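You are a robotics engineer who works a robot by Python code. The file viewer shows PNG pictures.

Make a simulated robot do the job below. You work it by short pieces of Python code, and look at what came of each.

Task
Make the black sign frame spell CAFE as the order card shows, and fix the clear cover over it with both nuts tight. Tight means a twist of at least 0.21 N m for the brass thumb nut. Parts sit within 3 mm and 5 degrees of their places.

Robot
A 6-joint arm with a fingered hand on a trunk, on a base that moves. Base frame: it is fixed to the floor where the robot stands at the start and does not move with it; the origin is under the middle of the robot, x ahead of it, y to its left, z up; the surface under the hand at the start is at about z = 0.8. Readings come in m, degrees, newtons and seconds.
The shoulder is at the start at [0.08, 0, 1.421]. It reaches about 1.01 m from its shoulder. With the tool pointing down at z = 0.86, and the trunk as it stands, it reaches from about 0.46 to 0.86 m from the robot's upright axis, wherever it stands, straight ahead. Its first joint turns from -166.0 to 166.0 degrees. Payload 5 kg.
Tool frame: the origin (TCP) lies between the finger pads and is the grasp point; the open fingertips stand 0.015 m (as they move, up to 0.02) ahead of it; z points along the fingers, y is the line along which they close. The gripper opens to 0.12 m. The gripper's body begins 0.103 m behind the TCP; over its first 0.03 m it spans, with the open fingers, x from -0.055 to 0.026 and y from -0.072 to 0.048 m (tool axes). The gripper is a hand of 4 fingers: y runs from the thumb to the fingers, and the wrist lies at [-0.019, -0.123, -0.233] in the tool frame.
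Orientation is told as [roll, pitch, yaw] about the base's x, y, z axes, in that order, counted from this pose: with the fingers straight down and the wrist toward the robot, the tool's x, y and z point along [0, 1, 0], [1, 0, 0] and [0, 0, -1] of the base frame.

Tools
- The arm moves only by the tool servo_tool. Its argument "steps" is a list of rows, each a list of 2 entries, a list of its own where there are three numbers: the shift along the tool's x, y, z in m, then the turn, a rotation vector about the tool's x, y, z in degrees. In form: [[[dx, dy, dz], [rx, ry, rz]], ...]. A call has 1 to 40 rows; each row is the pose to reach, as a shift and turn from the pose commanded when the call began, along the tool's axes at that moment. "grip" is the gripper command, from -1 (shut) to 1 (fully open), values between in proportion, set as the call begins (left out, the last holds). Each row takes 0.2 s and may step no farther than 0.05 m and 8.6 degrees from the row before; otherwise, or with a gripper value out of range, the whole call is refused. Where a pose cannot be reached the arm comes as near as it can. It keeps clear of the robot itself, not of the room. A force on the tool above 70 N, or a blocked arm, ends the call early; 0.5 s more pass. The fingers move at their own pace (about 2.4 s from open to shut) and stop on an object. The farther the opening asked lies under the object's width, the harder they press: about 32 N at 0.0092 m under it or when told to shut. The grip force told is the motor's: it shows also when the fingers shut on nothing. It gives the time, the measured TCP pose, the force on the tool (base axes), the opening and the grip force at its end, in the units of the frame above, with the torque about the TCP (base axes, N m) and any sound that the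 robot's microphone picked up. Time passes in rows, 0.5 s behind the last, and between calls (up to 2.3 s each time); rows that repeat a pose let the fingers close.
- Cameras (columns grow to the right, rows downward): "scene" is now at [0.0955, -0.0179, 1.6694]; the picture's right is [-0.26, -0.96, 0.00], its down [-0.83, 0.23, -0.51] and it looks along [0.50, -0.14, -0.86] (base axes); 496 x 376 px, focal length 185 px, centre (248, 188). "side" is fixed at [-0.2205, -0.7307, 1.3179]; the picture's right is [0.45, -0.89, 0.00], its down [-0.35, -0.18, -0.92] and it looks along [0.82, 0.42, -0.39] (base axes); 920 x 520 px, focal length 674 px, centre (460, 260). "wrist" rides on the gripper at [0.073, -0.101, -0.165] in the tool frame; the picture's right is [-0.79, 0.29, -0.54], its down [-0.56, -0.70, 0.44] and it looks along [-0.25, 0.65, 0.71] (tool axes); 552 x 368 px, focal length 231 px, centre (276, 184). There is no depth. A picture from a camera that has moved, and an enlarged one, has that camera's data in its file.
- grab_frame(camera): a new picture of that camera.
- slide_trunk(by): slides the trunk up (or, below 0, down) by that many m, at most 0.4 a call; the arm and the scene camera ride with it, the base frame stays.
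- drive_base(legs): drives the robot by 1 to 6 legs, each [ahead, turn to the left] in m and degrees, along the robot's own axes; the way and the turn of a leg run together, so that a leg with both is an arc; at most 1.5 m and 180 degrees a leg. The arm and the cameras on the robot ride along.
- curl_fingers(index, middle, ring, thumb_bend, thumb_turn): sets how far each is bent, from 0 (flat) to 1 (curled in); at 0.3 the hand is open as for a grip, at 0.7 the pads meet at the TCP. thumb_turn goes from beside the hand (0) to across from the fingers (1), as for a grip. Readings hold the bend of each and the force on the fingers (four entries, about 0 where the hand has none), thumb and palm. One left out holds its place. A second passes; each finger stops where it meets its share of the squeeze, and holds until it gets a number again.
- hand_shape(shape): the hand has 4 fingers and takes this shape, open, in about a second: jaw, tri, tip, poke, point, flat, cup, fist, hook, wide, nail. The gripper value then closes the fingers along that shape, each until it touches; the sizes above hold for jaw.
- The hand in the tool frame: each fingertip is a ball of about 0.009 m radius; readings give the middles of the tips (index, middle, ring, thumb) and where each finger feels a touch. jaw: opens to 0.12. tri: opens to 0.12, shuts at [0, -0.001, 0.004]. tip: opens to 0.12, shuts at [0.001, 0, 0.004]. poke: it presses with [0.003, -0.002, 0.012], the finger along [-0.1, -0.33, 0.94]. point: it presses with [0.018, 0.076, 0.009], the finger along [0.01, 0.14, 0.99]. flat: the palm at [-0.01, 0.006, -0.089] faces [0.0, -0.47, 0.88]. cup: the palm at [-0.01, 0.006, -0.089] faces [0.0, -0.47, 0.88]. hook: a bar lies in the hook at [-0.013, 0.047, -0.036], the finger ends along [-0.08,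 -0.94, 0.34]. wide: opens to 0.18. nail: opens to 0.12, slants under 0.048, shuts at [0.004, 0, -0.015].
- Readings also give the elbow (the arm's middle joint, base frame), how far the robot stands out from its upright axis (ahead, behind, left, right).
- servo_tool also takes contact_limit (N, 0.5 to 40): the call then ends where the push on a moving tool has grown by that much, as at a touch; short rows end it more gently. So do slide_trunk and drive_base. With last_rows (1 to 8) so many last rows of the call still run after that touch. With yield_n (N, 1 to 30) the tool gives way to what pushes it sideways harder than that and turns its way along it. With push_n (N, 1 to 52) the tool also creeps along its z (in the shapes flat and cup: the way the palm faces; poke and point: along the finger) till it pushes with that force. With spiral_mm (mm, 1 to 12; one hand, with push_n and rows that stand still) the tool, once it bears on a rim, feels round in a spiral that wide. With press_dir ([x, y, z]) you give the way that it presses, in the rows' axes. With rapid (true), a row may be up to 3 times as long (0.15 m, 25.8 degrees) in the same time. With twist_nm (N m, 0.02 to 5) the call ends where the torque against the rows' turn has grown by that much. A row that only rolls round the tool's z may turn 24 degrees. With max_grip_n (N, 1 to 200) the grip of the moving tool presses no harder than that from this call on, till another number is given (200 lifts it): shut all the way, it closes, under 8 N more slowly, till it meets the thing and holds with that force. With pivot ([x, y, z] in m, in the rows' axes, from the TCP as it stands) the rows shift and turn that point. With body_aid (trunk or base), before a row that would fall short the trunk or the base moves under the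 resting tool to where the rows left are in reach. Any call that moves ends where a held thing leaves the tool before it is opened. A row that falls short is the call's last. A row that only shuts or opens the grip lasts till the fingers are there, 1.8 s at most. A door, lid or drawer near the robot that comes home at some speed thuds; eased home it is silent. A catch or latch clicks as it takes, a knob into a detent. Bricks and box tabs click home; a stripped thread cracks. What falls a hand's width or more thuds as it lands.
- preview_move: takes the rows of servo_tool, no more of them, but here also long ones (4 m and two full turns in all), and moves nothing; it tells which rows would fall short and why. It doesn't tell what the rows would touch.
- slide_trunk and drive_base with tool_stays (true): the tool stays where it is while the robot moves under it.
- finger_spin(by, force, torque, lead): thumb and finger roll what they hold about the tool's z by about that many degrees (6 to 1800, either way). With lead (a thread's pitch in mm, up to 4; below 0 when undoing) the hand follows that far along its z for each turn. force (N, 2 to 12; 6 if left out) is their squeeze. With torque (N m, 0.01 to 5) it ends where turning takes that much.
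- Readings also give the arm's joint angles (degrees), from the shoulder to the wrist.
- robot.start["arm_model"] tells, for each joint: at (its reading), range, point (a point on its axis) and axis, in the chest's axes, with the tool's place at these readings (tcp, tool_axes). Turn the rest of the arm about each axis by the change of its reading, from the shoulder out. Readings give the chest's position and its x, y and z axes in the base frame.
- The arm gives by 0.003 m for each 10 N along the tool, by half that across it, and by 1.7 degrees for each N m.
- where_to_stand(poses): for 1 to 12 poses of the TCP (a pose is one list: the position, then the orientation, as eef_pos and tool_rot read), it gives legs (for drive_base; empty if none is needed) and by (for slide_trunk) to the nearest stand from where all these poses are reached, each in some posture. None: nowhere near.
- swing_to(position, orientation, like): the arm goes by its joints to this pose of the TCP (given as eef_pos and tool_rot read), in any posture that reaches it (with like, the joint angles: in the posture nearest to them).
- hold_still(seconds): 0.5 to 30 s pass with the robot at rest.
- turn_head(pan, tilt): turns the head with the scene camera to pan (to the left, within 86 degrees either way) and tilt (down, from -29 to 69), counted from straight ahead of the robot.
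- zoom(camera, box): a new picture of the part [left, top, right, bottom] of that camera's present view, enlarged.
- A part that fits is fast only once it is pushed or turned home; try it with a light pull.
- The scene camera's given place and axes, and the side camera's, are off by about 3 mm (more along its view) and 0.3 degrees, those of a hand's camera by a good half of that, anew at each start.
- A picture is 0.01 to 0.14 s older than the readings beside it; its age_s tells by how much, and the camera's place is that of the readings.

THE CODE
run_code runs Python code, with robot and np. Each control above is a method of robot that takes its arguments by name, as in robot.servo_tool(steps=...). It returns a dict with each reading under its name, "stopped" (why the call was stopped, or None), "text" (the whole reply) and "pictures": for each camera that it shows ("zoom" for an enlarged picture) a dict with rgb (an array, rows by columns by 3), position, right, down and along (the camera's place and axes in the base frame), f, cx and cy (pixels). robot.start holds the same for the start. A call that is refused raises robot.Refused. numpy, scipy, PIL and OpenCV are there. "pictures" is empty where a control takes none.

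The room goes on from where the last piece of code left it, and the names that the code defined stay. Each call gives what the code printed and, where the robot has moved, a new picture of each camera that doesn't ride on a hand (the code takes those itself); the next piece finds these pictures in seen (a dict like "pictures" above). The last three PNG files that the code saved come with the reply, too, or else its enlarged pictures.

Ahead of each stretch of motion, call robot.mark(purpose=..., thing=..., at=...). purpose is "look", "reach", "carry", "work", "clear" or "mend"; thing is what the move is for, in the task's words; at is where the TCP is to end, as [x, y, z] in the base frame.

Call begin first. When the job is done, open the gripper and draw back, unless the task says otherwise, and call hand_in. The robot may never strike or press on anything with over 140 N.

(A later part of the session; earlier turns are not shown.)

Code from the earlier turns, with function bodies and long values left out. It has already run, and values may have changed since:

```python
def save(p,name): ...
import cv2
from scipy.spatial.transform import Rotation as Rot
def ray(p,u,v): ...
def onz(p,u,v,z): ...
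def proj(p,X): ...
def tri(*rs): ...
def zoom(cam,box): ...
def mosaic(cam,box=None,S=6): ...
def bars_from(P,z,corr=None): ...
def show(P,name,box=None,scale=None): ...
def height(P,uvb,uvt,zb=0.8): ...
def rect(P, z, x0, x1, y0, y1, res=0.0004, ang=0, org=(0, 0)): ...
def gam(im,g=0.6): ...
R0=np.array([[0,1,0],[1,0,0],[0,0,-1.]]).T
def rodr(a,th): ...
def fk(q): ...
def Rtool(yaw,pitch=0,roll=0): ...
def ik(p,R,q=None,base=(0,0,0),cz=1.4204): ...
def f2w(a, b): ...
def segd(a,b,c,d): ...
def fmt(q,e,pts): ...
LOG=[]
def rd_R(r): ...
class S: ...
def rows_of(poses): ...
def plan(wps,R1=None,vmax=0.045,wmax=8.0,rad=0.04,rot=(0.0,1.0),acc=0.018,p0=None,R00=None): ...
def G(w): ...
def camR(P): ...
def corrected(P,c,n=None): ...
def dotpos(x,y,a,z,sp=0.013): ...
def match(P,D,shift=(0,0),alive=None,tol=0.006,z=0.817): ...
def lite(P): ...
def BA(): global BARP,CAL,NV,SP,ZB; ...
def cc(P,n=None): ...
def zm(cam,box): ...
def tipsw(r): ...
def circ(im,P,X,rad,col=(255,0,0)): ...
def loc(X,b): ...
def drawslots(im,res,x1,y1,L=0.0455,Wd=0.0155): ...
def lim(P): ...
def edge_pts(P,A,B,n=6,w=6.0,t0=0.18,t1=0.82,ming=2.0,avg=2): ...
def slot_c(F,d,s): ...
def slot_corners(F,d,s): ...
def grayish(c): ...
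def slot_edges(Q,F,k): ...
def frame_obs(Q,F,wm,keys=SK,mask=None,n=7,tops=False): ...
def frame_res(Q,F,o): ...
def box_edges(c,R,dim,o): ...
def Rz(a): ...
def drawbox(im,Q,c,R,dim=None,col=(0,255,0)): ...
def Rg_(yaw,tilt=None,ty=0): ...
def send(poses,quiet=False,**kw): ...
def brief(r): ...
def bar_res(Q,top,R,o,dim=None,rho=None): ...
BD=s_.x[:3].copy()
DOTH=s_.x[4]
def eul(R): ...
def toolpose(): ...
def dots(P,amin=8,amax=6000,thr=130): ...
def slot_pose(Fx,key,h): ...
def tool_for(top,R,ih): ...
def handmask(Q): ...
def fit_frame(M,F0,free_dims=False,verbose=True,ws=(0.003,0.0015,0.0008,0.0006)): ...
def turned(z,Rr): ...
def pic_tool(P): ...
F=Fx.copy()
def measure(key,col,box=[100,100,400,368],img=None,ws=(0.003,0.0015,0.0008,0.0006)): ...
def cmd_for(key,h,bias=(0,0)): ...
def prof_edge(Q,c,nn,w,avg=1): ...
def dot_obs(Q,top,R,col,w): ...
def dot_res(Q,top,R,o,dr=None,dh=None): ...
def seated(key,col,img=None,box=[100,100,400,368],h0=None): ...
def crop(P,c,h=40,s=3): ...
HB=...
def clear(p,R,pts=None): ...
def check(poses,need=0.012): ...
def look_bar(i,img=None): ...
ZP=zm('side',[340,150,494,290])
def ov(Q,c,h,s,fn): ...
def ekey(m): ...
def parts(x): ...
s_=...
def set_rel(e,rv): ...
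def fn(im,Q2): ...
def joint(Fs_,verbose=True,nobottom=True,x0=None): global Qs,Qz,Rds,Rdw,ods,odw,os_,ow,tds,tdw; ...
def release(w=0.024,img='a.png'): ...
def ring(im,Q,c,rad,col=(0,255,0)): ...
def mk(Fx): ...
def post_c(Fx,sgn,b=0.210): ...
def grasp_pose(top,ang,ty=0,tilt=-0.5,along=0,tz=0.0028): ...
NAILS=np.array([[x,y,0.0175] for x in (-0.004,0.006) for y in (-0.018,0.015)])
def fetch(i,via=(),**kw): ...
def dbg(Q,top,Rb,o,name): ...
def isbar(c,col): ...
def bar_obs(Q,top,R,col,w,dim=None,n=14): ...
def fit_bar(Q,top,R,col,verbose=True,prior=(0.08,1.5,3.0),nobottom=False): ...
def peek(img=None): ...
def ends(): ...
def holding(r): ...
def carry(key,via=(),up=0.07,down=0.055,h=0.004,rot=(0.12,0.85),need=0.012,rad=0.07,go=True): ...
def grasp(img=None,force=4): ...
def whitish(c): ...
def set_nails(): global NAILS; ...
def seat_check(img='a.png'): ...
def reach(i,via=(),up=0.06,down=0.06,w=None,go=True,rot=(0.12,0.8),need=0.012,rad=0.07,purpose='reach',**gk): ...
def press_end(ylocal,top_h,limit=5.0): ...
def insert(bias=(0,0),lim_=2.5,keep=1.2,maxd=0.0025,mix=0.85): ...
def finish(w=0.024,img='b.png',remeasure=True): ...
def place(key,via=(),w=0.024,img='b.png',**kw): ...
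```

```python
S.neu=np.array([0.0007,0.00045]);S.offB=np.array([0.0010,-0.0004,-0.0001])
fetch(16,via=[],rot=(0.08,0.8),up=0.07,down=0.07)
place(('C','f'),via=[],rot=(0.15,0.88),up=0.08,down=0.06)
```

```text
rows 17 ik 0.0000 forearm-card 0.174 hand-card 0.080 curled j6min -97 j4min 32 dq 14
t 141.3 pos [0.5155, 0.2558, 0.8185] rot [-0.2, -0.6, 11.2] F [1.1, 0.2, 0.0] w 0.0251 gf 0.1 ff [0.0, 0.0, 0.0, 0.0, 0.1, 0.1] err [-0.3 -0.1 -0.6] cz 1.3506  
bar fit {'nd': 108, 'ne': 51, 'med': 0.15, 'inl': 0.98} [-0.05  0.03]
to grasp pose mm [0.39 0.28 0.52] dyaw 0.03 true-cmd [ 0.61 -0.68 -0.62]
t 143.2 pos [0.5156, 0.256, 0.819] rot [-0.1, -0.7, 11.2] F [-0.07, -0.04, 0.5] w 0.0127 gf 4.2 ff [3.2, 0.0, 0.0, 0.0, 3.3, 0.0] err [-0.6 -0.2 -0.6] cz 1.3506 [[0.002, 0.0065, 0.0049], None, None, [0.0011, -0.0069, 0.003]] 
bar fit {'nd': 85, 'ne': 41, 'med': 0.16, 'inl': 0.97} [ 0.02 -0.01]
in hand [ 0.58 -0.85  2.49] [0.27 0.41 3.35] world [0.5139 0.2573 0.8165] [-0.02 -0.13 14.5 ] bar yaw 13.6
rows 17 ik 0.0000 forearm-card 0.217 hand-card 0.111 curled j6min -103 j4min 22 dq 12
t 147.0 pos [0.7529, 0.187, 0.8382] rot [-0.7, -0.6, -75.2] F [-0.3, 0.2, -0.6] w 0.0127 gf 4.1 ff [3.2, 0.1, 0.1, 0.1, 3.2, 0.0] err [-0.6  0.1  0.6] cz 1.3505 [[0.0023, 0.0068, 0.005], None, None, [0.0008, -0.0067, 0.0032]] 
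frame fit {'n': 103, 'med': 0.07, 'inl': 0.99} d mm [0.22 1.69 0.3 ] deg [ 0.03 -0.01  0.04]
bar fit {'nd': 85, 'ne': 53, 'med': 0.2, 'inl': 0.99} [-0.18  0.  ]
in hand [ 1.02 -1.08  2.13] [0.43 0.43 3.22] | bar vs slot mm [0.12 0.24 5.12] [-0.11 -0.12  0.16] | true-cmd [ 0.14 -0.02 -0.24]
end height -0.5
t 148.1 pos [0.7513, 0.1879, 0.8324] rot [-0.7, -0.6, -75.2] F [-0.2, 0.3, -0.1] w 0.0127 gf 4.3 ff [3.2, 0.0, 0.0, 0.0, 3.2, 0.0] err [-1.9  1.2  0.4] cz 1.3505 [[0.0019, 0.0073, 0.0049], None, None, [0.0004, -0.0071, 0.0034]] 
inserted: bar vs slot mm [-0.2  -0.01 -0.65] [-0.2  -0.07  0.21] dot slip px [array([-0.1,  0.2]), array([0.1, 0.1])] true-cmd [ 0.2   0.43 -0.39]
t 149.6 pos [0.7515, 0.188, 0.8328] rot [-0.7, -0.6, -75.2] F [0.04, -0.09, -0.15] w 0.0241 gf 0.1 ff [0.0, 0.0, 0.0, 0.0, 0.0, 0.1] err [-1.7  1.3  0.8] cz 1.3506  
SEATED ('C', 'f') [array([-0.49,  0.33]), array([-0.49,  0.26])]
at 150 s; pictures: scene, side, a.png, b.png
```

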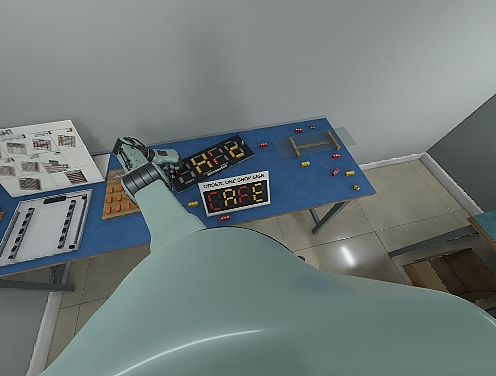

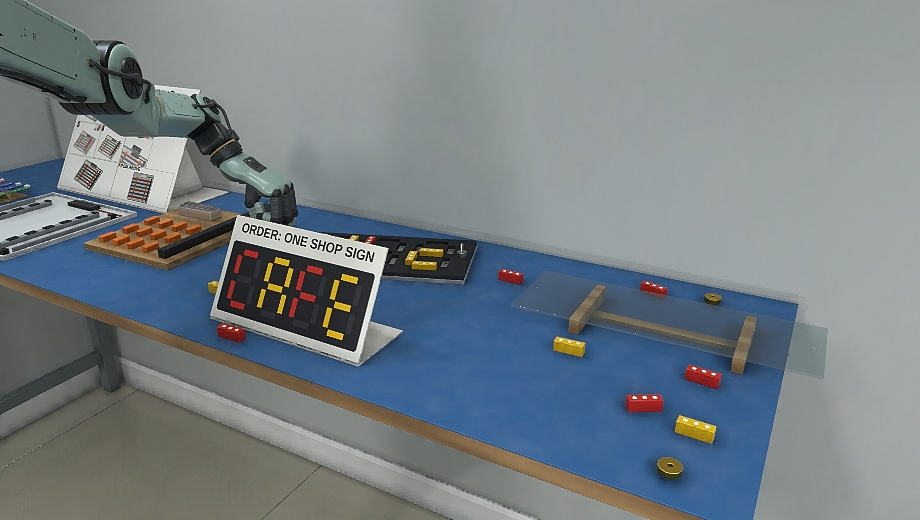

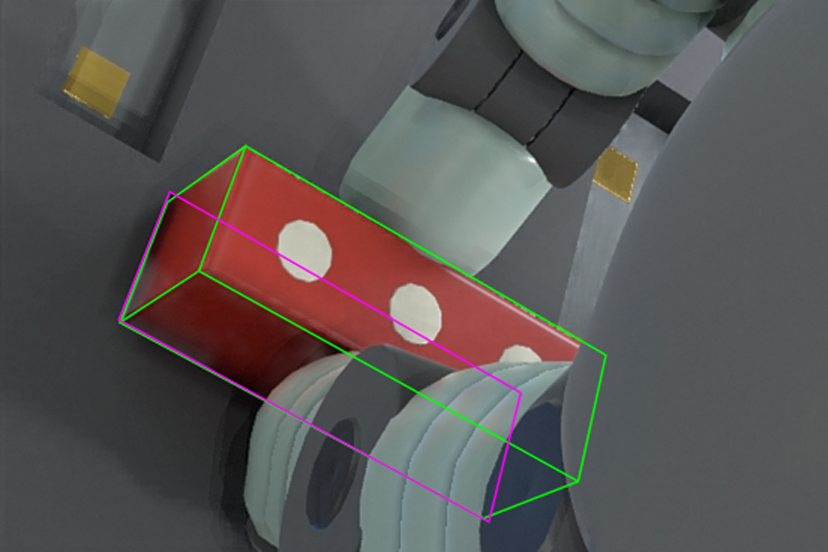

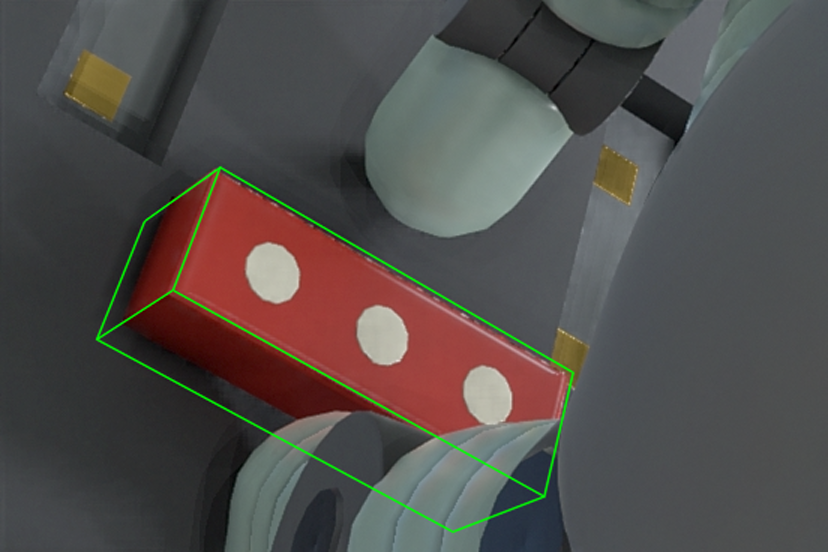

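```python
Qp=cc(ZP,NV[1]);k=[i for i,l in enumerate(LOG) if abs(l[2]['time_s']-29.6)<0.05][0];rp=LOG[k][2]
tp=LOG[k][0]+[0.00087,0.00093,0.00085];tR=rd_R(rp)
def fn(im,Q2):
    for y in np.arange(-0.06,0.061,0.01):
        a,b=proj(Q2,tp+np.array([[0.008,y,0.02],[0.008,y,-0.13]])@tR.T);cv2.line(im,tuple(map(int,a)),tuple(map(int,b)),(255,0,0) if abs(y)>1e-6 else (0,255,0),1)
    for z_ in np.arange(0.02,-0.131,-0.01):
        a,b=proj(Q2,tp+np.array([[0.008,-0.06,z_],[0.008,0.06,z_]])@tR.T);cv2.line(im,tuple(map(int,a)),tuple(map(int,b)),(255,0,0) if abs(z_)>1e-6 else (0,255,0),1)
show(ov(Qp,proj(Qp,tp+[0,0,0.05]),170,3,fn),'a.png')
S.off=S.offB.copy()
for i,kw in ((15,dict(ty=-9,along=0.005)),(14,dict(tilt=-0.5))):
    pg,Rg=grasp_pose(np.r_[BARP[i][:2],ZB-DOTH],BARP[i][2],**kw)
    print(robot.preview_move(steps=rows_of([(S.p+[0,0,0.08],S.R),(pg+[0,0.05,0.08],Rg),(pg+[0,0,0.05],Rg),(pg,Rg)]))['text'])
```

```text
every row is in reach
fingertips at the last pose, as now bent (base frame): [[0.56, 0.129, 0.815], [0.533, 0.128, 0.877], [0.529, 0.108, 0.89], [0.517, 0.131, 0.816]]
would fall short: row 4 (row 4: the arm would meet the robot's body; short by 0.051 m and 0.0 degrees; the last pose is in reach with the trunk moved by -0.1 m; with body_aid the robot looks for a place from which the rows are in reach)
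fingertips at the last pose, as now bent (base frame): [[0.45, -0.007, 0.815], [0.423, -0.017, 0.876], [0.419, -0.039, 0.886], [0.407, -0.005, 0.816]]
at 150 s; pictures: scene, side, a.png
```

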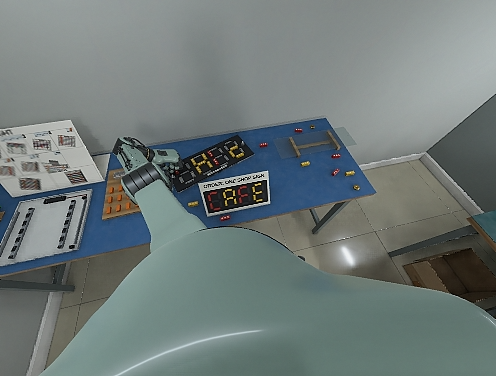

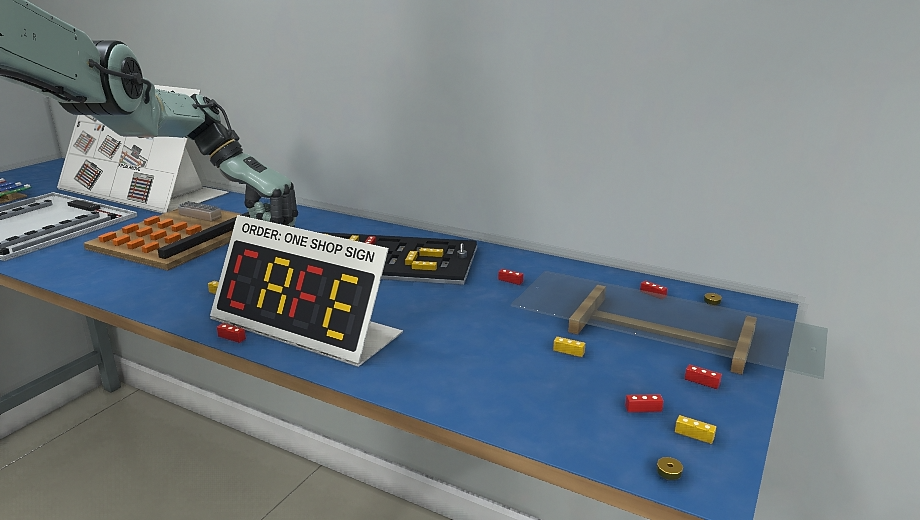

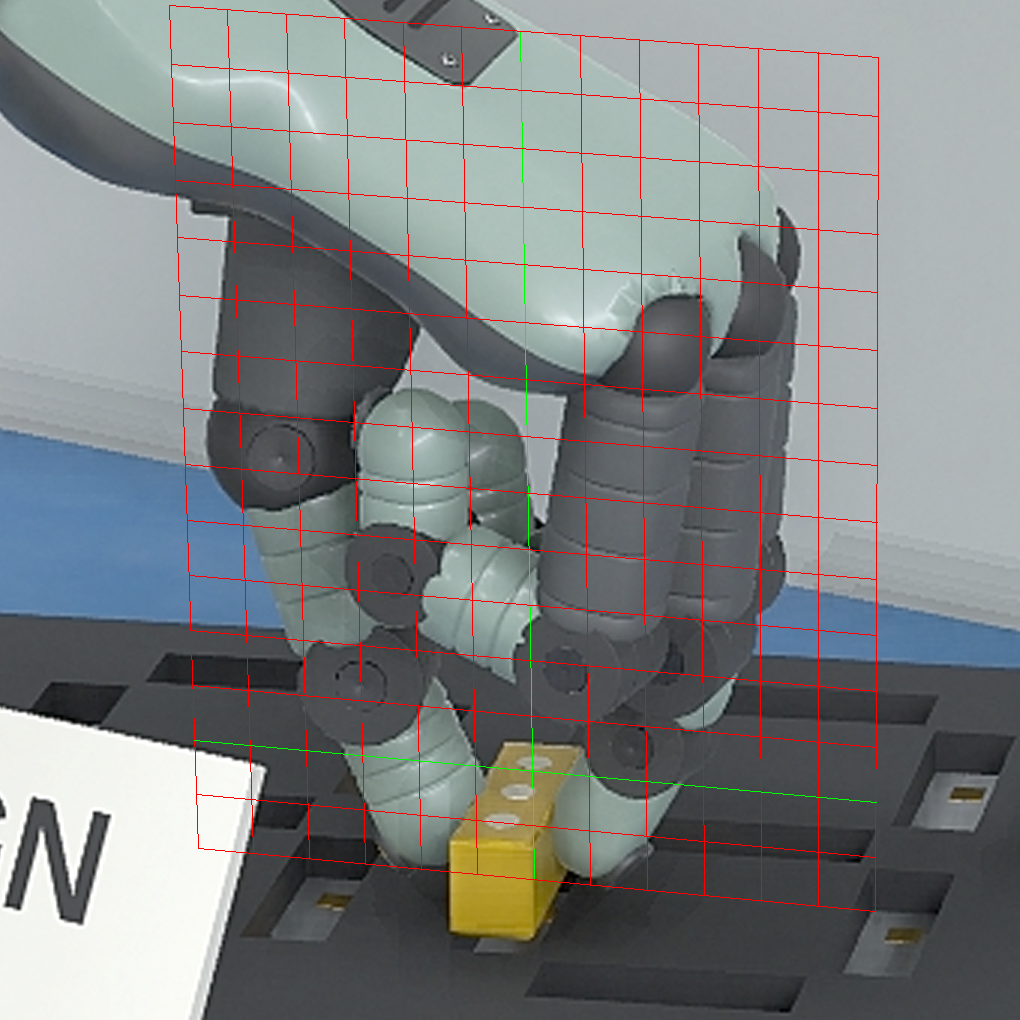

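```python
def pv(p,R,base=(0,0),dz=0):
    p=np.array(p)-[base[0],base[1],dz]
    t=robot.preview_move(steps=rows_of([(p+[0,0,0.06],R),(p,R)]))['text'].split('\n')[0]
    return 'ok' if t.startswith('every') else t[:150]
def barpose(i,**kw): return grasp_pose(np.r_[BARP[i][:2],ZB-DOTH],BARP[i][2],**kw)
for t in (-0.5,-4): print('18 here',t,pv(*barpose(18,tilt=t)),ik(*barpose(18,tilt=t),cz=1.3506)[:2])
IHN=(np.array([0.0008,-0.0008,0.0025]),R0.T@Rot.from_euler('xyz',[0.3,2,3.3],degrees=True).as_matrix())
T={'b%d'%i:barpose(i) for i in (14,0,1,2,4,8,18)}
for k in (('C','a'),('C','d'),('F','a'),('F','g'),('E','a'),('E','f')): T[k[0]+k[1]]=tool_for(*slot_pose(F,k,0),IHN)
T['nutfar']=(np.array([0.88,-0.649,0.82]),Rtool(-25));T['nutnear']=(np.array([0.418,-0.669,0.82]),Rtool(-45))
T['postL']=(post_c(F,1)+[0,0,0.02],Rtool(35));T['postR']=(post_c(F,-1)+[0,0,0.02],Rtool(0))
T['cover']=(np.array([0.742,-0.59,0.81]),Rtool(-1.5));T['cover2']=(np.r_[F[:2],0.81],Rtool(17.8))
for base in ((0.13,-0.27),(0.15,-0.29),(0.11,-0.30)):
    print(base,{k:(int(ik(p,R,base=(*base,0),cz=1.3506)[0][3]),'' if (s_:=pv(p,R,base))=='ok' else s_[18:90]) for k,(p,R) in T.items()})
```

```text
18 here -0.5 ok (array([ 27.4913,  54.3666,   0.    ,  26.1632,  17.1778, -46.1304, -28.5956]), np.float64(1.5997762998087284e-05))
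18 here -4 ok (array([ 27.9171,  49.5389,   0.    ,  34.6089,  18.7773, -46.6389, -29.2201]), np.float64(9.669834652235437e-06))
(0.13, -0.27) {'b14': (128, ''), 'b0': (100, ''), 'b1': (91, ''), 'b2': (96, ''), 'b4': (67, ''), 'b8': (114, ''), 'b18': (95, ''), 'Ca': (66, ''), 'Cd': (94, ''), 'Fa': (78, ''), 'Fg': (92, ''), 'Ea': (77, ''), 'Ef': (47, ''), 'nutfar': (47, ''), 'nutnear': (118, ''), 'postL': (76, ''), 'postR': (89, ''), 'cover': (83, ''), 'cover2': (87, '')}
(0.15, -0.29) {'b14': (126, ''), 'b0': (104, ''), 'b1': (97, ''), 'b2': (101, ''), 'b4': (74, ''), 'b8': (118, ''), 'b18': (99, ''), 'Ca': (66, ''), 'Cd': (94, ''), 'Fa': (80, ''), 'Fg': (94, ''), 'Ea': (80, ''), 'Ef': (51, ''), 'nutfar': (58, ''), 'nutnear': (121, ''), 'postL': (76, ''), 'postR': (93, ''), 'cover': (89, ''), 'cover2': (89, '')}
(0.11, -0.3) {'b14': (123, ''), 'b0': (103, ''), 'b1': (93, ''), 'b2': (99, ''), 'b4': (65, ''), 'b8': (114, ''), 'b18': (91, ''), 'Ca': (54, ''), 'Cd': (87, ''), 'Fa': (70, ''), 'Fg': (86, ''), 'Ea': (70, ''), 'Ef': (27, ''), 'nutfar': (47, ''), 'nutnear': (121, ''), 'postL': (66, ''), 'postR': (84, ''), 'cover': (83, ''), 'cover2': (80, '')}
at 150 s; pictures: scene, side
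```

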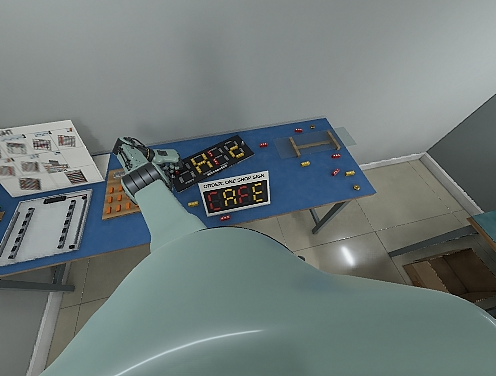

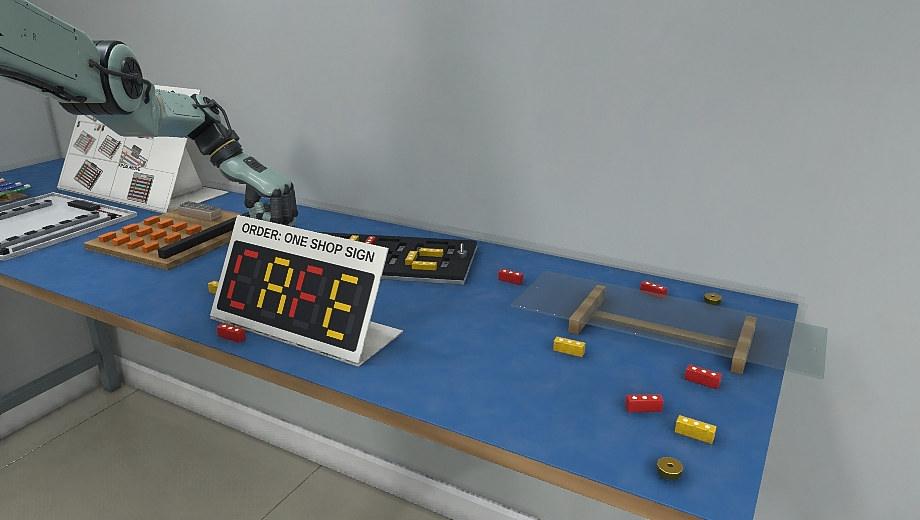

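```python
HB.update({'tips':([-0.012,-0.033,-0.005],[0.013,0.029,0.017]),'mid':([-0.014,-0.048,-0.025],[0.018,0.042,-0.005]),'upper':([-0.016,-0.06,-0.103],[0.024,0.049,-0.025]),'curled':([-0.056,-0.02,-0.103],[-0.005,0.047,-0.026])})
S.offB=np.array([0.0007,-0.0004,-0.0003]);S.off=S.offB.copy()
kw=dict(via=[],up=0.07,down=[0,0.03,0.075],rot=(0.08,0.7),ty=-10,along=0.005,need=0.008)
poses=reach(15,go=False,**kw)
print(clear(*poses[-1]))
fetch(15,**kw)
```

```text
rows 16 ik 0.0000 forearm-card 0.192 hand-card 0.016 curled j6min -100 j4min 27 dq 13
{'tips': np.float64(0.056307420591254556), 'mid': np.float64(0.050757379061231025), 'upper': np.float64(0.051331045500831216), 'curled': np.float64(0.017091234076774018), 'body': np.float64(0.020739051506613544), 'cam': np.float64(0.18274519491731672), 'fl1': np.float64(0.07069498492571243), 'fl2': np.float64(0.0999178206950631), 'wr': np.float64(0.13181288213556505)}
rows 16 ik 0.0000 forearm-card 0.192 hand-card 0.016 curled j6min -100 j4min 27 dq 13
t 153.3 pos [0.5369, 0.1309, 0.8189] rot [-10.0, -0.3, -3.8] F [0.2, 0.0, 0.1] w 0.0242 gf 0.0 ff [0.1, 0.0, 0.1, 0.0, 0.0, 0.1] err [-1.1  0.3 -0.4] cz 1.3506  
bar fit {'nd': 93, 'ne': 49, 'med': 0.16, 'inl': 0.96} [-0.28  0.02]
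to grasp pose mm [ 0.8  -0.18 -0.04] dyaw 0.31 true-cmd [-0.13 -0.22 -0.26]
t 155.0 pos [0.538, 0.1313, 0.8193] rot [-10.1, -0.4, -3.8] F [0.15, -0.07, 0.78] w 0.0068 gf 3.8 ff [4.3, 0.0, 0.0, 0.0, 3.8, 0.1] err [-0.8  0.9  0.1] cz 1.3506 [[0.002, 0.006, 0.0067], None, None, [0.0007, -0.0075, 0.0038]] 
bar fit {'nd': 56, 'ne': 38, 'med': 0.11, 'inl': 0.97} [-0.36 -0.  ]
in hand [-4.65 -1.09  4.58] [10.15  0.06  4.4 ] world [0.538 0.127 0.815] [-0.05  0.37  0.42] bar yaw -1.5
at 155 s; pictures: scene, side, 830_zoom.png, 832_zoom.png
```

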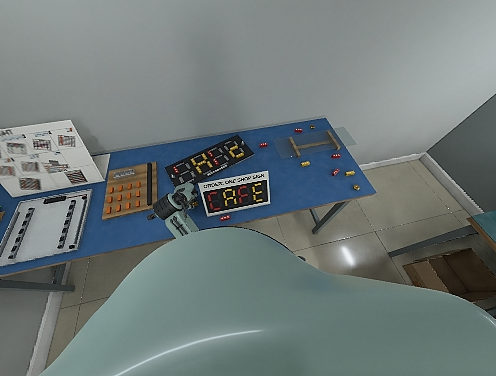

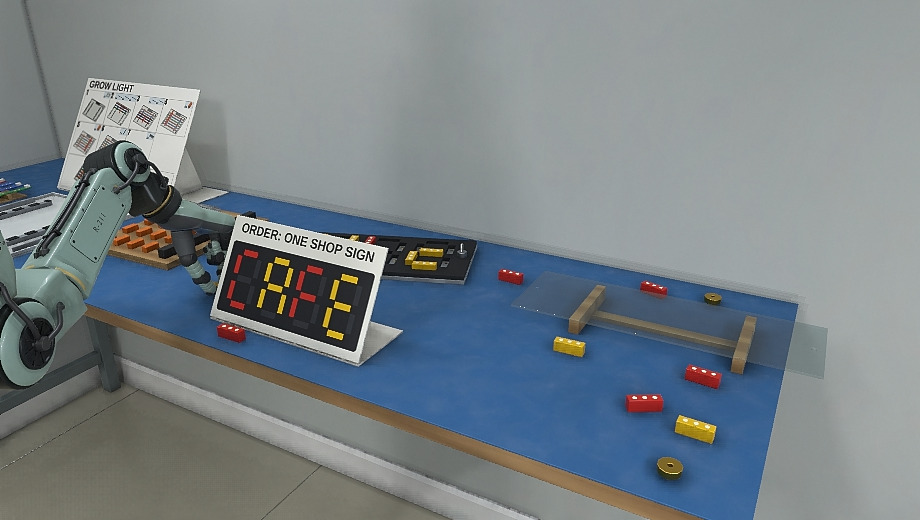

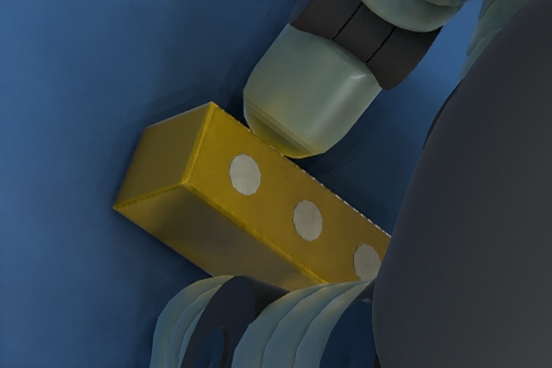

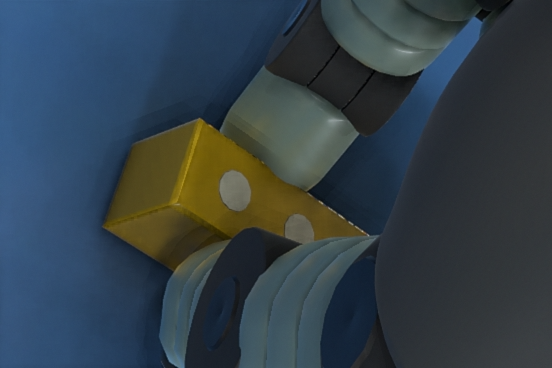

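```python
S.neu=np.array([0.0008,0.0005])
place(('A','a'),via=[[0.66,0.15,0.895]],up=[0,0.02,0.07],rot=(0.3,0.88),need=0.01)
```

```text
rows 12 ik 0.0000 forearm-card 0.112 hand-card 0.019 curled j6min -93 j4min 62 dq 8
t 157.8 pos [0.8241, 0.0788, 0.84] rot [-10.2, -0.9, 13.7] F [-0.3, -0.6, -0.5] w 0.0063 gf 3.3 ff [3.9, 0.0, 0.0, 0.1, 3.9, 0.0] err [0.3 1.1 1.2] cz 1.3506 [[0.0018, 0.006, 0.0062], None, None, [0.0012, -0.008, 0.0041]] 
frame fit {'n': 230, 'med': 0.07, 'inl': 1.0} d mm [-1.13 -1.84  0.29] deg [ 0.09 -0.03 -0.08]
bar fit {'nd': 55, 'ne': 37, 'med': 0.16, 'inl': 0.9} [-0.27 -0.  ]
in hand [-4.2  -1.7   4.13] [10.19 -0.07  4.05] | bar vs slot mm [-0.07  0.96  4.92] [-0.14 -0.18 -0.07] | true-cmd [ 1.11  0.77 -0.45]
end height 0.38
t 158.9 pos [0.8247, 0.0773, 0.8357] rot [-10.2, -0.9, 13.7] F [-0.1, 0.4, -0.2] w 0.0063 gf 3.8 ff [3.9, 0.1, 0.0, 0.1, 3.9, 0.1] err [ 0.4 -0.1  1.2] cz 1.3505 [[0.0013, 0.006, 0.006], None, None, [0.001, -0.0077, 0.0041]] 
inserted: bar vs slot mm [0.07 0.87 1.2 ] [-0.15 -0.23 -0.08] dot slip px [array([-0.4, -0.5])] true-cmd [0.97 0.86 0.15]
Traceback (most recent call last):
  File "code82", line 2, in <module>
    place(('A','a'),via=[[0.66,0.15,0.895]],up=[0,0.02,0.07],rot=(0.3,0.88),need=0.01)
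    ~~~~~^^^^^^^^^^^^^^^^^^^^^^^^^^^^^^^^^^^^^^^^^^^^^^^^^^^^^^^^^^^^^^^^^^^^^^^^^^^^^
  File "code75", line 27, in place
    carry(key,via=via,h=0.0048,**kw);finish(w,img)
                                     ~~~~~~^^^^^^^
  File "code75", line 22, in finish
    assert e[2]<0.0009 and abs(e[:2]).max()<0.0013 and all(np.linalg.norm(s_)<4 for s_ in sl),'check the insertion'
           ^^^^^^^^^^^^^^^^^^^^^^^^^^^^^^^^^^^^^^^^^^^^^^^^^^^^^^^^^^^^^^^^^^^^^^^^^^^^^^^^^^
AssertionError: check the insertion
at 159 s; pictures: scene, side, a.png
```

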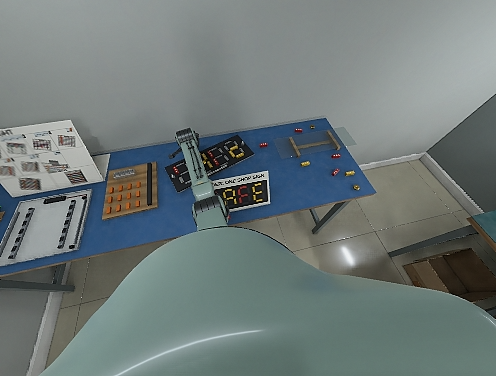

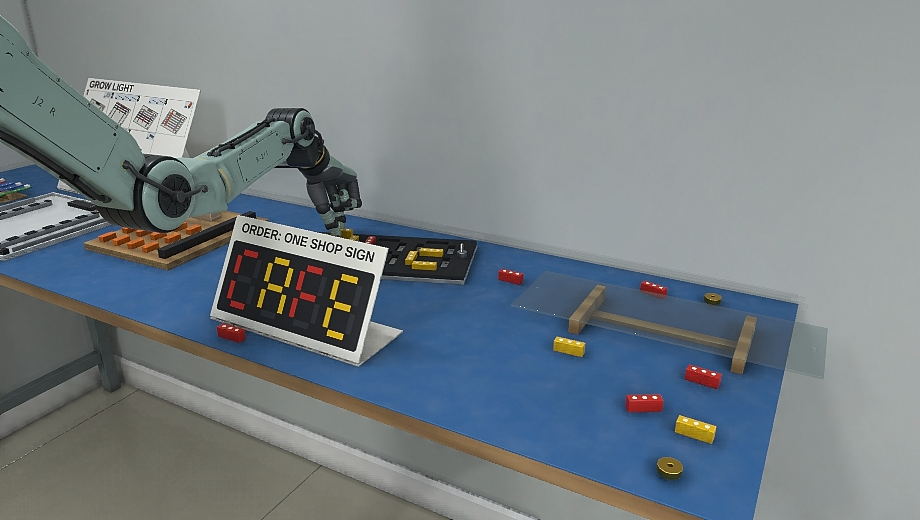

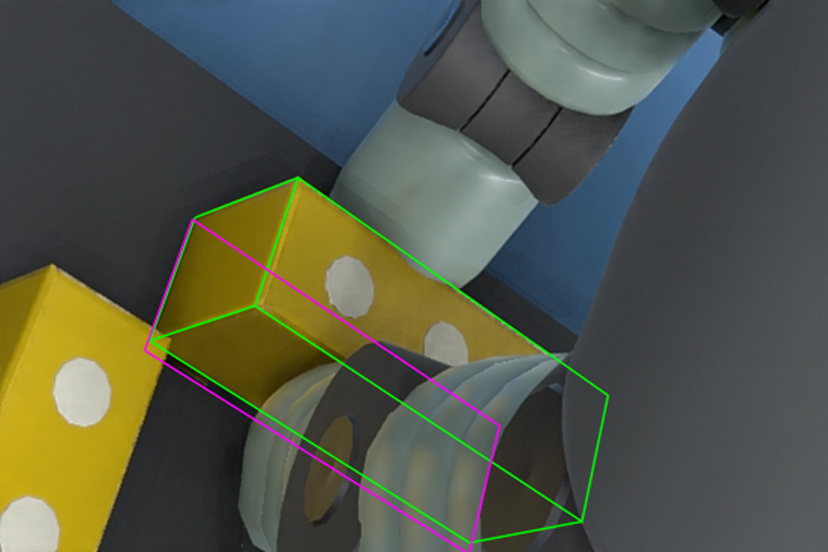

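```python
Rd=slot_pose(F,S.key,0)[1];p0=S.p+Rd@[0,-0.0004,0]
r=send([(p0-[0,0,0.0007],S.R),(p0-[0,0,0.0017],S.R)],contact_limit=2.0)
e,sl=peek('a.png')
if r['stopped']: S.p=S.p+[0,0,S.offF[2]]
assert e[2]<0.0009 and all(np.linalg.norm(s_)<4 for s_ in sl)
release(0.024,img='b.png')
```

```text
t 159.6 pos [0.8246, 0.0755, 0.8334] rot [-10.2, -0.9, 13.7] F [-0.9, -0.4, -0.2] w 0.0063 gf 4.0 ff [4.0, 0.0, 0.0, 0.1, 4.1, 0.0] err [ 0.1 -1.5  0.6] cz 1.3505 [[0.0021, 0.0065, 0.0054], None, None, [0.0011, -0.0079, 0.0044]] 
inserted: bar vs slot mm [ 0.01  0.86 -1.02] [-0.15 -0.22 -0.08] dot slip px [array([-0.6,  0.3])] true-cmd [ 0.82  1.19 -0.37]
t 161.2 pos [0.8247, 0.0755, 0.8337] rot [-10.2, -0.9, 13.7] F [-0.12, 0.04, -0.07] w 0.0252 gf 0.0 ff [0.0, 0.1, 0.0, 0.1, 0.1, 0.0] err [ 0.2 -1.5  0.9] cz 1.3506  
SEATED ('A', 'a') [array([-0.25,  0.13]), array([-0.43,  0.08])]
at 161 s; pictures: scene, side, a.png, b.png
```

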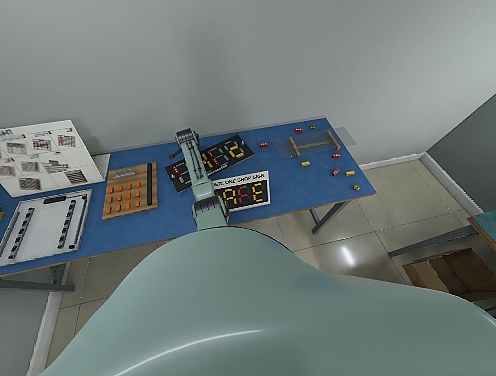

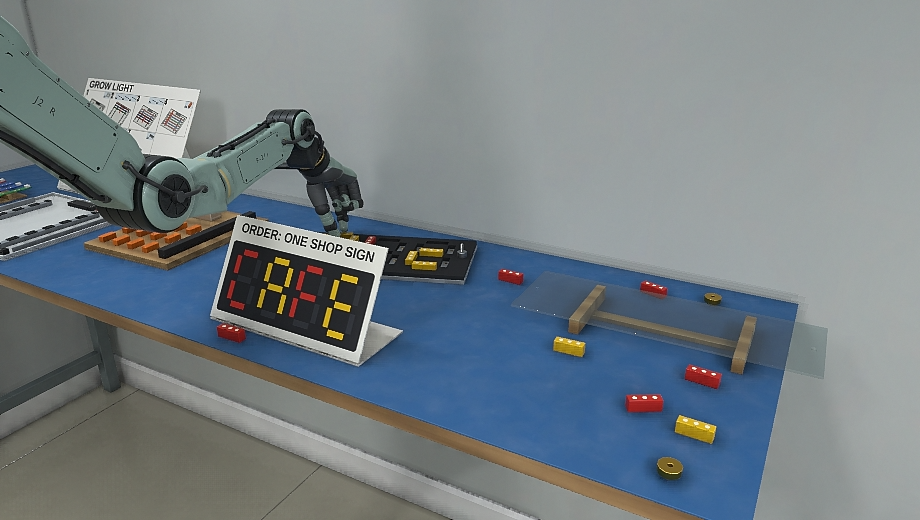

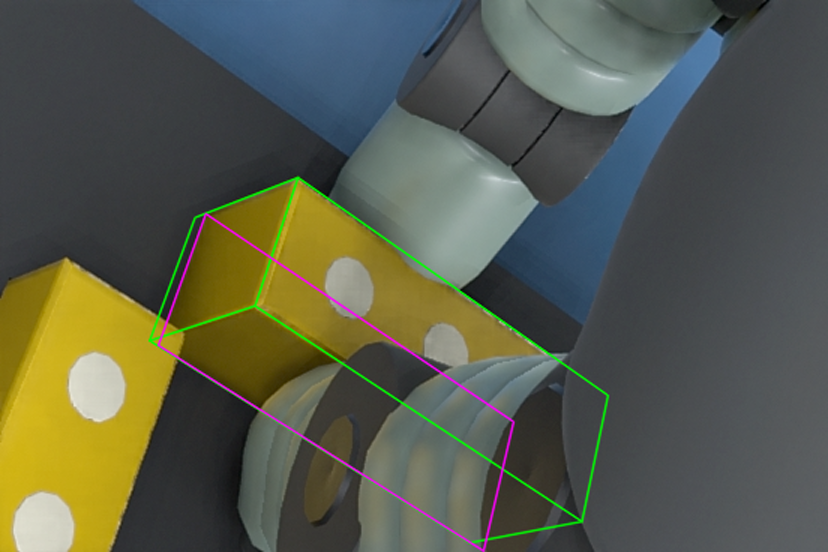

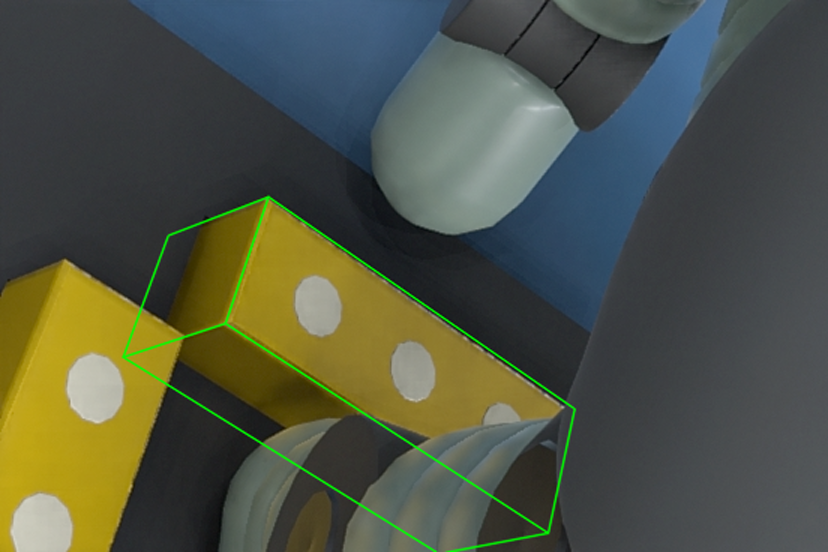

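```python
def set_nails():
    global NAILS
    t=np.array(S.r['fingertips']);NAILS=np.array([[x+t[0][0],t[0][1]+0.002,0.0173] for x in (-0.004,0.004)]+[[x+t[3][0],t[3][1]-0.003,0.0172] for x in (-0.004,0.004)])
S.offB=np.array([0.0003,0.0003,0.0])
fetch(18,via=[],up=0.075,down=0.07,tilt=-2)
S.neu=np.array([0.0004,0.00045])
place(('C','e'),via=[],up=0.08,down=0.065)
```

```text
rows 15 ik 0.0000 forearm-card 0.118 hand-card 0.131 wr j6min -71 j4min 30 dq 8
t 164.5 pos [0.8113, -0.311, 0.8196] rot [-0.1, -1.8, -7.2] F [0.7, -0.2, -0.3] w 0.0248 gf 0.2 ff [0.0, 0.0, 0.0, 0.0, 0.0, 0.0] err [0.1 0.2 0.6] cz 1.3505  
bar fit {'nd': 108, 'ne': 83, 'med': 0.14, 'inl': 0.99} [ 0.07 -0.02]
to grasp pose mm [ 1.09  1.11 -1.02] dyaw 0.13 true-cmd [-0.79 -0.81  1.02]
t 165.8 pos [0.8109, -0.311, 0.8201] rot [-0.1, -1.9, -7.2] F [-0.2, 0.45, -0.06] w 0.0124 gf 4.0 ff [3.4, 0.0, 0.0, 0.0, 3.5, 0.0] err [-1.4 -0.9  2.2] cz 1.3505 [[0.0014, 0.0076, 0.0036], None, None, [0.0002, -0.0063, 0.004]] 
bar fit {'nd': 80, 'ne': 62, 'med': 0.14, 'inl': 0.96} [ 0.14 -0.02]
in hand [0.5  1.17 3.03] [0.19 3.4  3.93] world [ 0.8121 -0.3102  0.8161] [-0.09  1.64 -3.32] bar yaw -4.7
rows 17 ik 0.0000 forearm-card 0.137 hand-card 0.099 body j6min -109 j4min 35 dq 14
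t 169.6 pos [0.6928, 0.17, 0.8388] rot [0.2, -3.6, -75.9] F [0.3, 0.5, 0.4] w 0.0112 gf 3.7 ff [3.4, 0.0, 0.0, 0.0, 3.5, 0.1] err [0.4 0.5 0.8] cz 1.3506 [[0.0014, 0.0079, 0.0038], None, None, [0.001, -0.0054, 0.0036]] 
frame fit {'n': 129, 'med': 0.06, 'inl': 1.0} d mm [ 0.57 -0.33  1.17] deg [0.04 0.02 0.04]
bar fit {'nd': 65, 'ne': 33, 'med': 0.12, 'inl': 0.97} [-0.23  0.01]
in hand [1.31 0.7  2.3 ] [0.23 2.22 3.26] | bar vs slot mm [0.15 0.96 5.91] [ 0.09 -1.42 -0.43] | true-cmd [0.06 0.11 0.2 ]
end height -0.2
t 171.0 pos [0.691, 0.1683, 0.8331] rot [0.2, -3.6, -75.4] F [-0.7, 0.2, -0.2] w 0.0112 gf 4.1 ff [3.5, 0.0, 0.1, 0.1, 4.5, 0.1] err [-0.5 -0.8  1.2] cz 1.3506 [[0.0004, 0.0072, 0.0047], None, None, [0.0005, -0.0079, 0.0064]] 
inserted: bar vs slot mm [-0.01  0.16 -0.01] [ 0.07 -1.39  0.07] dot slip px [array([-0.5,  0.4])] true-cmd [0.28 0.41 0.39]
t 172.5 pos [0.6913, 0.1682, 0.8334] rot [0.2, -3.6, -75.4] F [-0.01, -0.11, 0.34] w 0.026 gf 0.1 ff [0.1, 0.0, 0.0, 0.0, 0.7, 0.0] err [-0.2 -0.9  1.5] cz 1.3506 [None, None, None, [0.0048, -0.0278, 0.0149]] 
SEATED ('C', 'e') [array([ 0.08, -0.01]), array([ 0.06, -0.06]), array([ 0.  , -0.07])]
at 172 s; pictures: scene, side, a.png, b.png
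```

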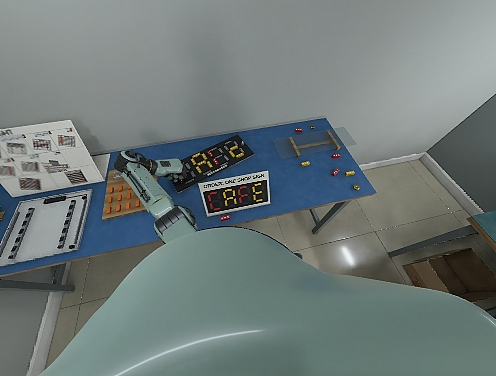

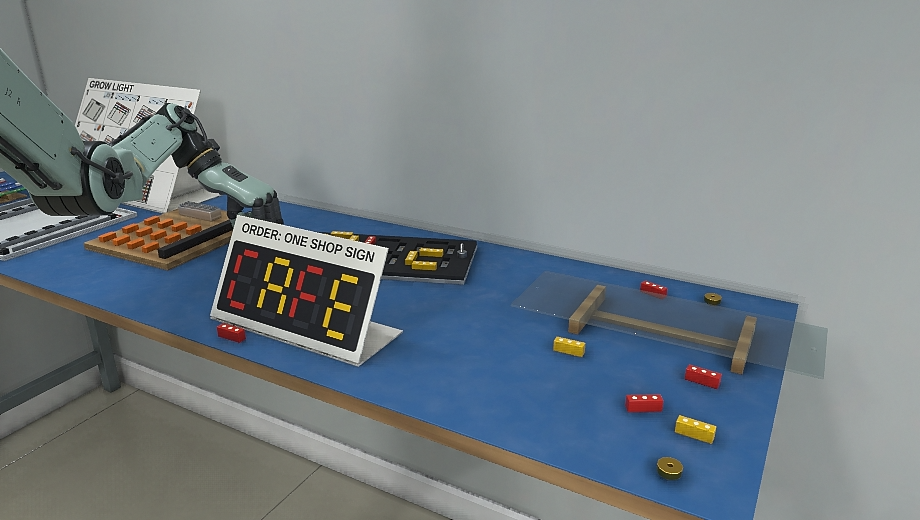

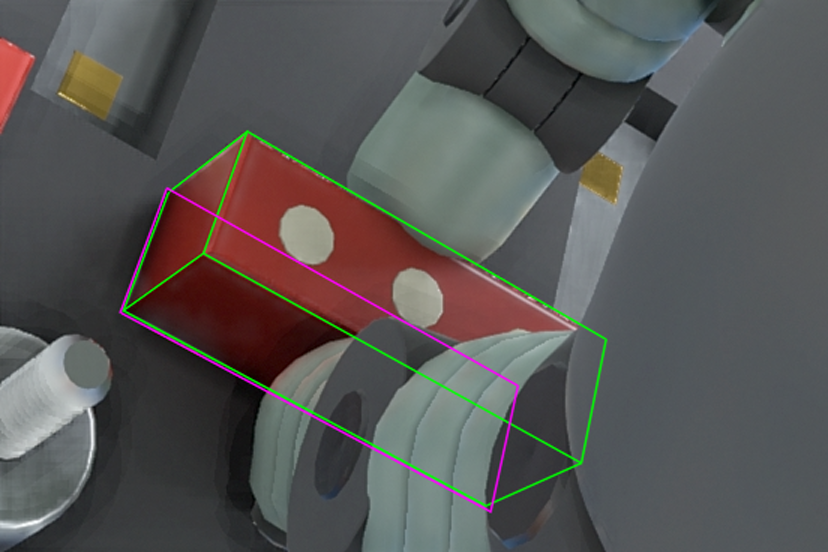

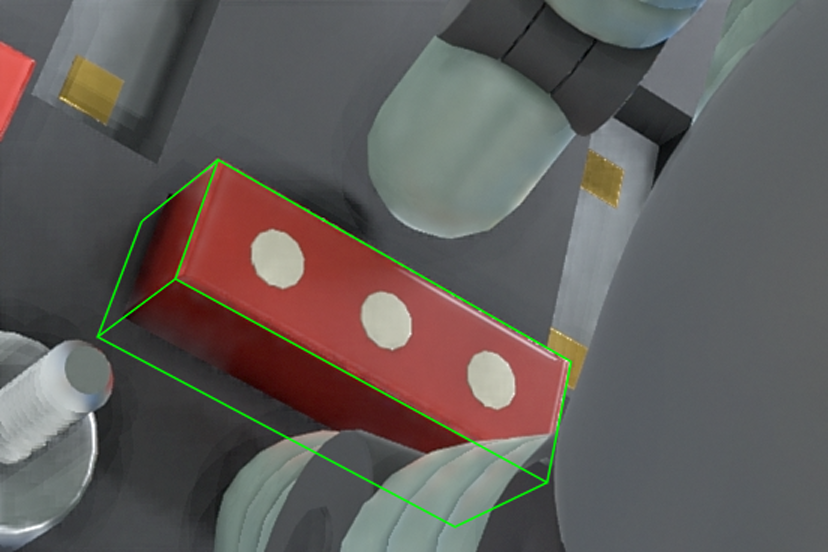

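```python
for base in ((0.13,-0.26),(0.145,-0.25),(0.12,-0.25)): print(base,pv(*T['b14'],base),pv(*T['nutfar'],base),pv(*T['Ef'],base))
pe=np.array([0.56,0.16,1.02]);Re=Rtool(-10)
poses=plan([S.p+[0,0,0.10],pe],Re,rad=0.07,rot=(0.15,1.0));assert check(poses)
robot.mark(purpose='clear',thing='sign frame',at=list(map(float,pe)))
r=send(poses)
print(r['elbow'],r['stands out'])
```

```text
(0.13, -0.26) ok ok ok
(0.145, -0.25) ok ok ok
(0.12, -0.25) ok ok ok
rows 12 ik 0.0000 forearm-card 0.199 hand-card 0.085 curled j6min -114 j4min 58 dq 10
t 175.4 pos [0.559, 0.1606, 1.0211] rot [-0.2, -0.1, -10.2] F [1.4, 0.8, 0.2] w 0.0254 gf 0.1 ff [0.0, 0.0, 0.0, 0.0, 0.0, 0.0] err [-1.   0.6  1.1] cz 1.3506  
[0.2436, 0.0766, 0.9832] [0.614, 0.296, 0.338, 0.338]
at 175 s; pictures: scene, side
```

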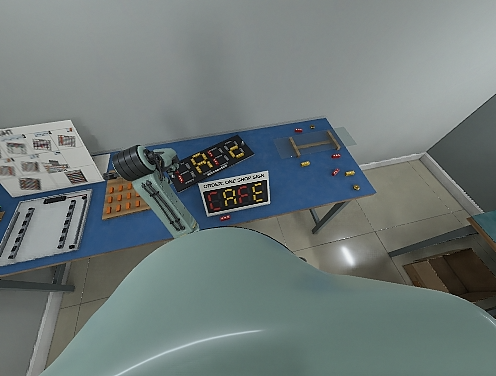

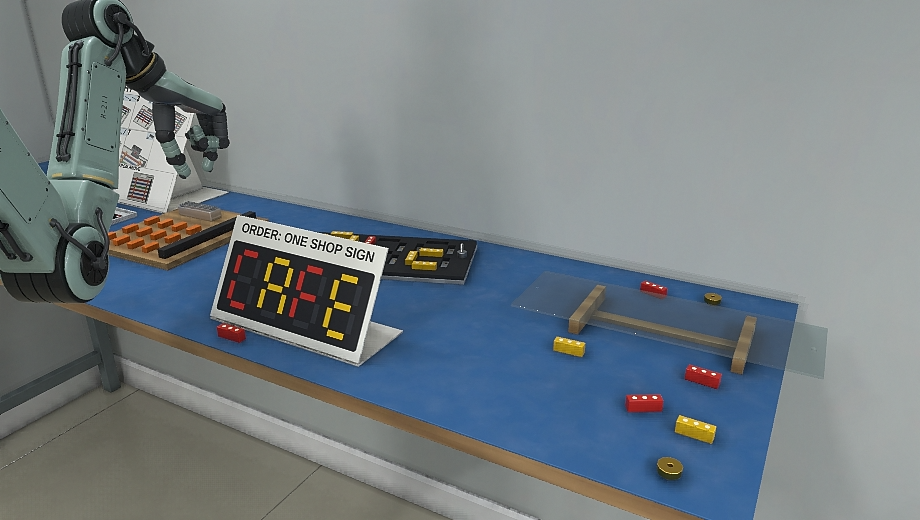

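```python
robot.mark(purpose='reach',thing='red bar',at=[0.69,-0.10,1.02])
r=robot.drive_base(legs=[[0.04,-72],[0.227,0],[0.04,72]]);print(r['text'])
S.r=r;S.base=tuple(r['robot x, y, heading'])
S.p=np.array(r['eef_pos']);S.R=rd_R(r)
```

```text
time_s: 184.6
eef_pos: [0.688, -0.0909, 1.0199]
tool_rot: [-0.2, -0.2, -8.9]
force: [0.1, 0.1, 0.1]
torque: [-0.03, 0.0, 0.01]
gripper_width: 0.0254
grip_force: 0.1
shape: tip
bend: [0.61, 0.93, 0.95, 0.61, 1.0]
finger forces: [0.0, 0.0, 0.0, 0.0, 0.1, 0.1]
fingertips: [[0.0007, 0.021, 0.0048], [-0.0114, -0.0052, -0.0547], [-0.0324, -0.0076, -0.0659], [-0.0004, -0.022, 0.0031]]
joint angles: [-24.5, 20.7, 0.0, 127.9, -22.1, -114.9, 18.8]
elbow: [0.37, -0.1826, 0.9837]
trunk travel left (down, up): [-0.63, 0.21]
robot x, y, heading: [0.1321, -0.2582, 1.0]
stands out: [0.615, 0.296, 0.338, 0.338]
chest position: [0.1313, -0.2601, 1.35]
chest axes: [[0.9999, 0.015, -0.0004], [-0.015, 0.9999, 0.0], [0.0004, 0.0, 1.0]]
head pan, tilt: [-15.3, 59.1]
at 185 s; pictures: scene, side
```

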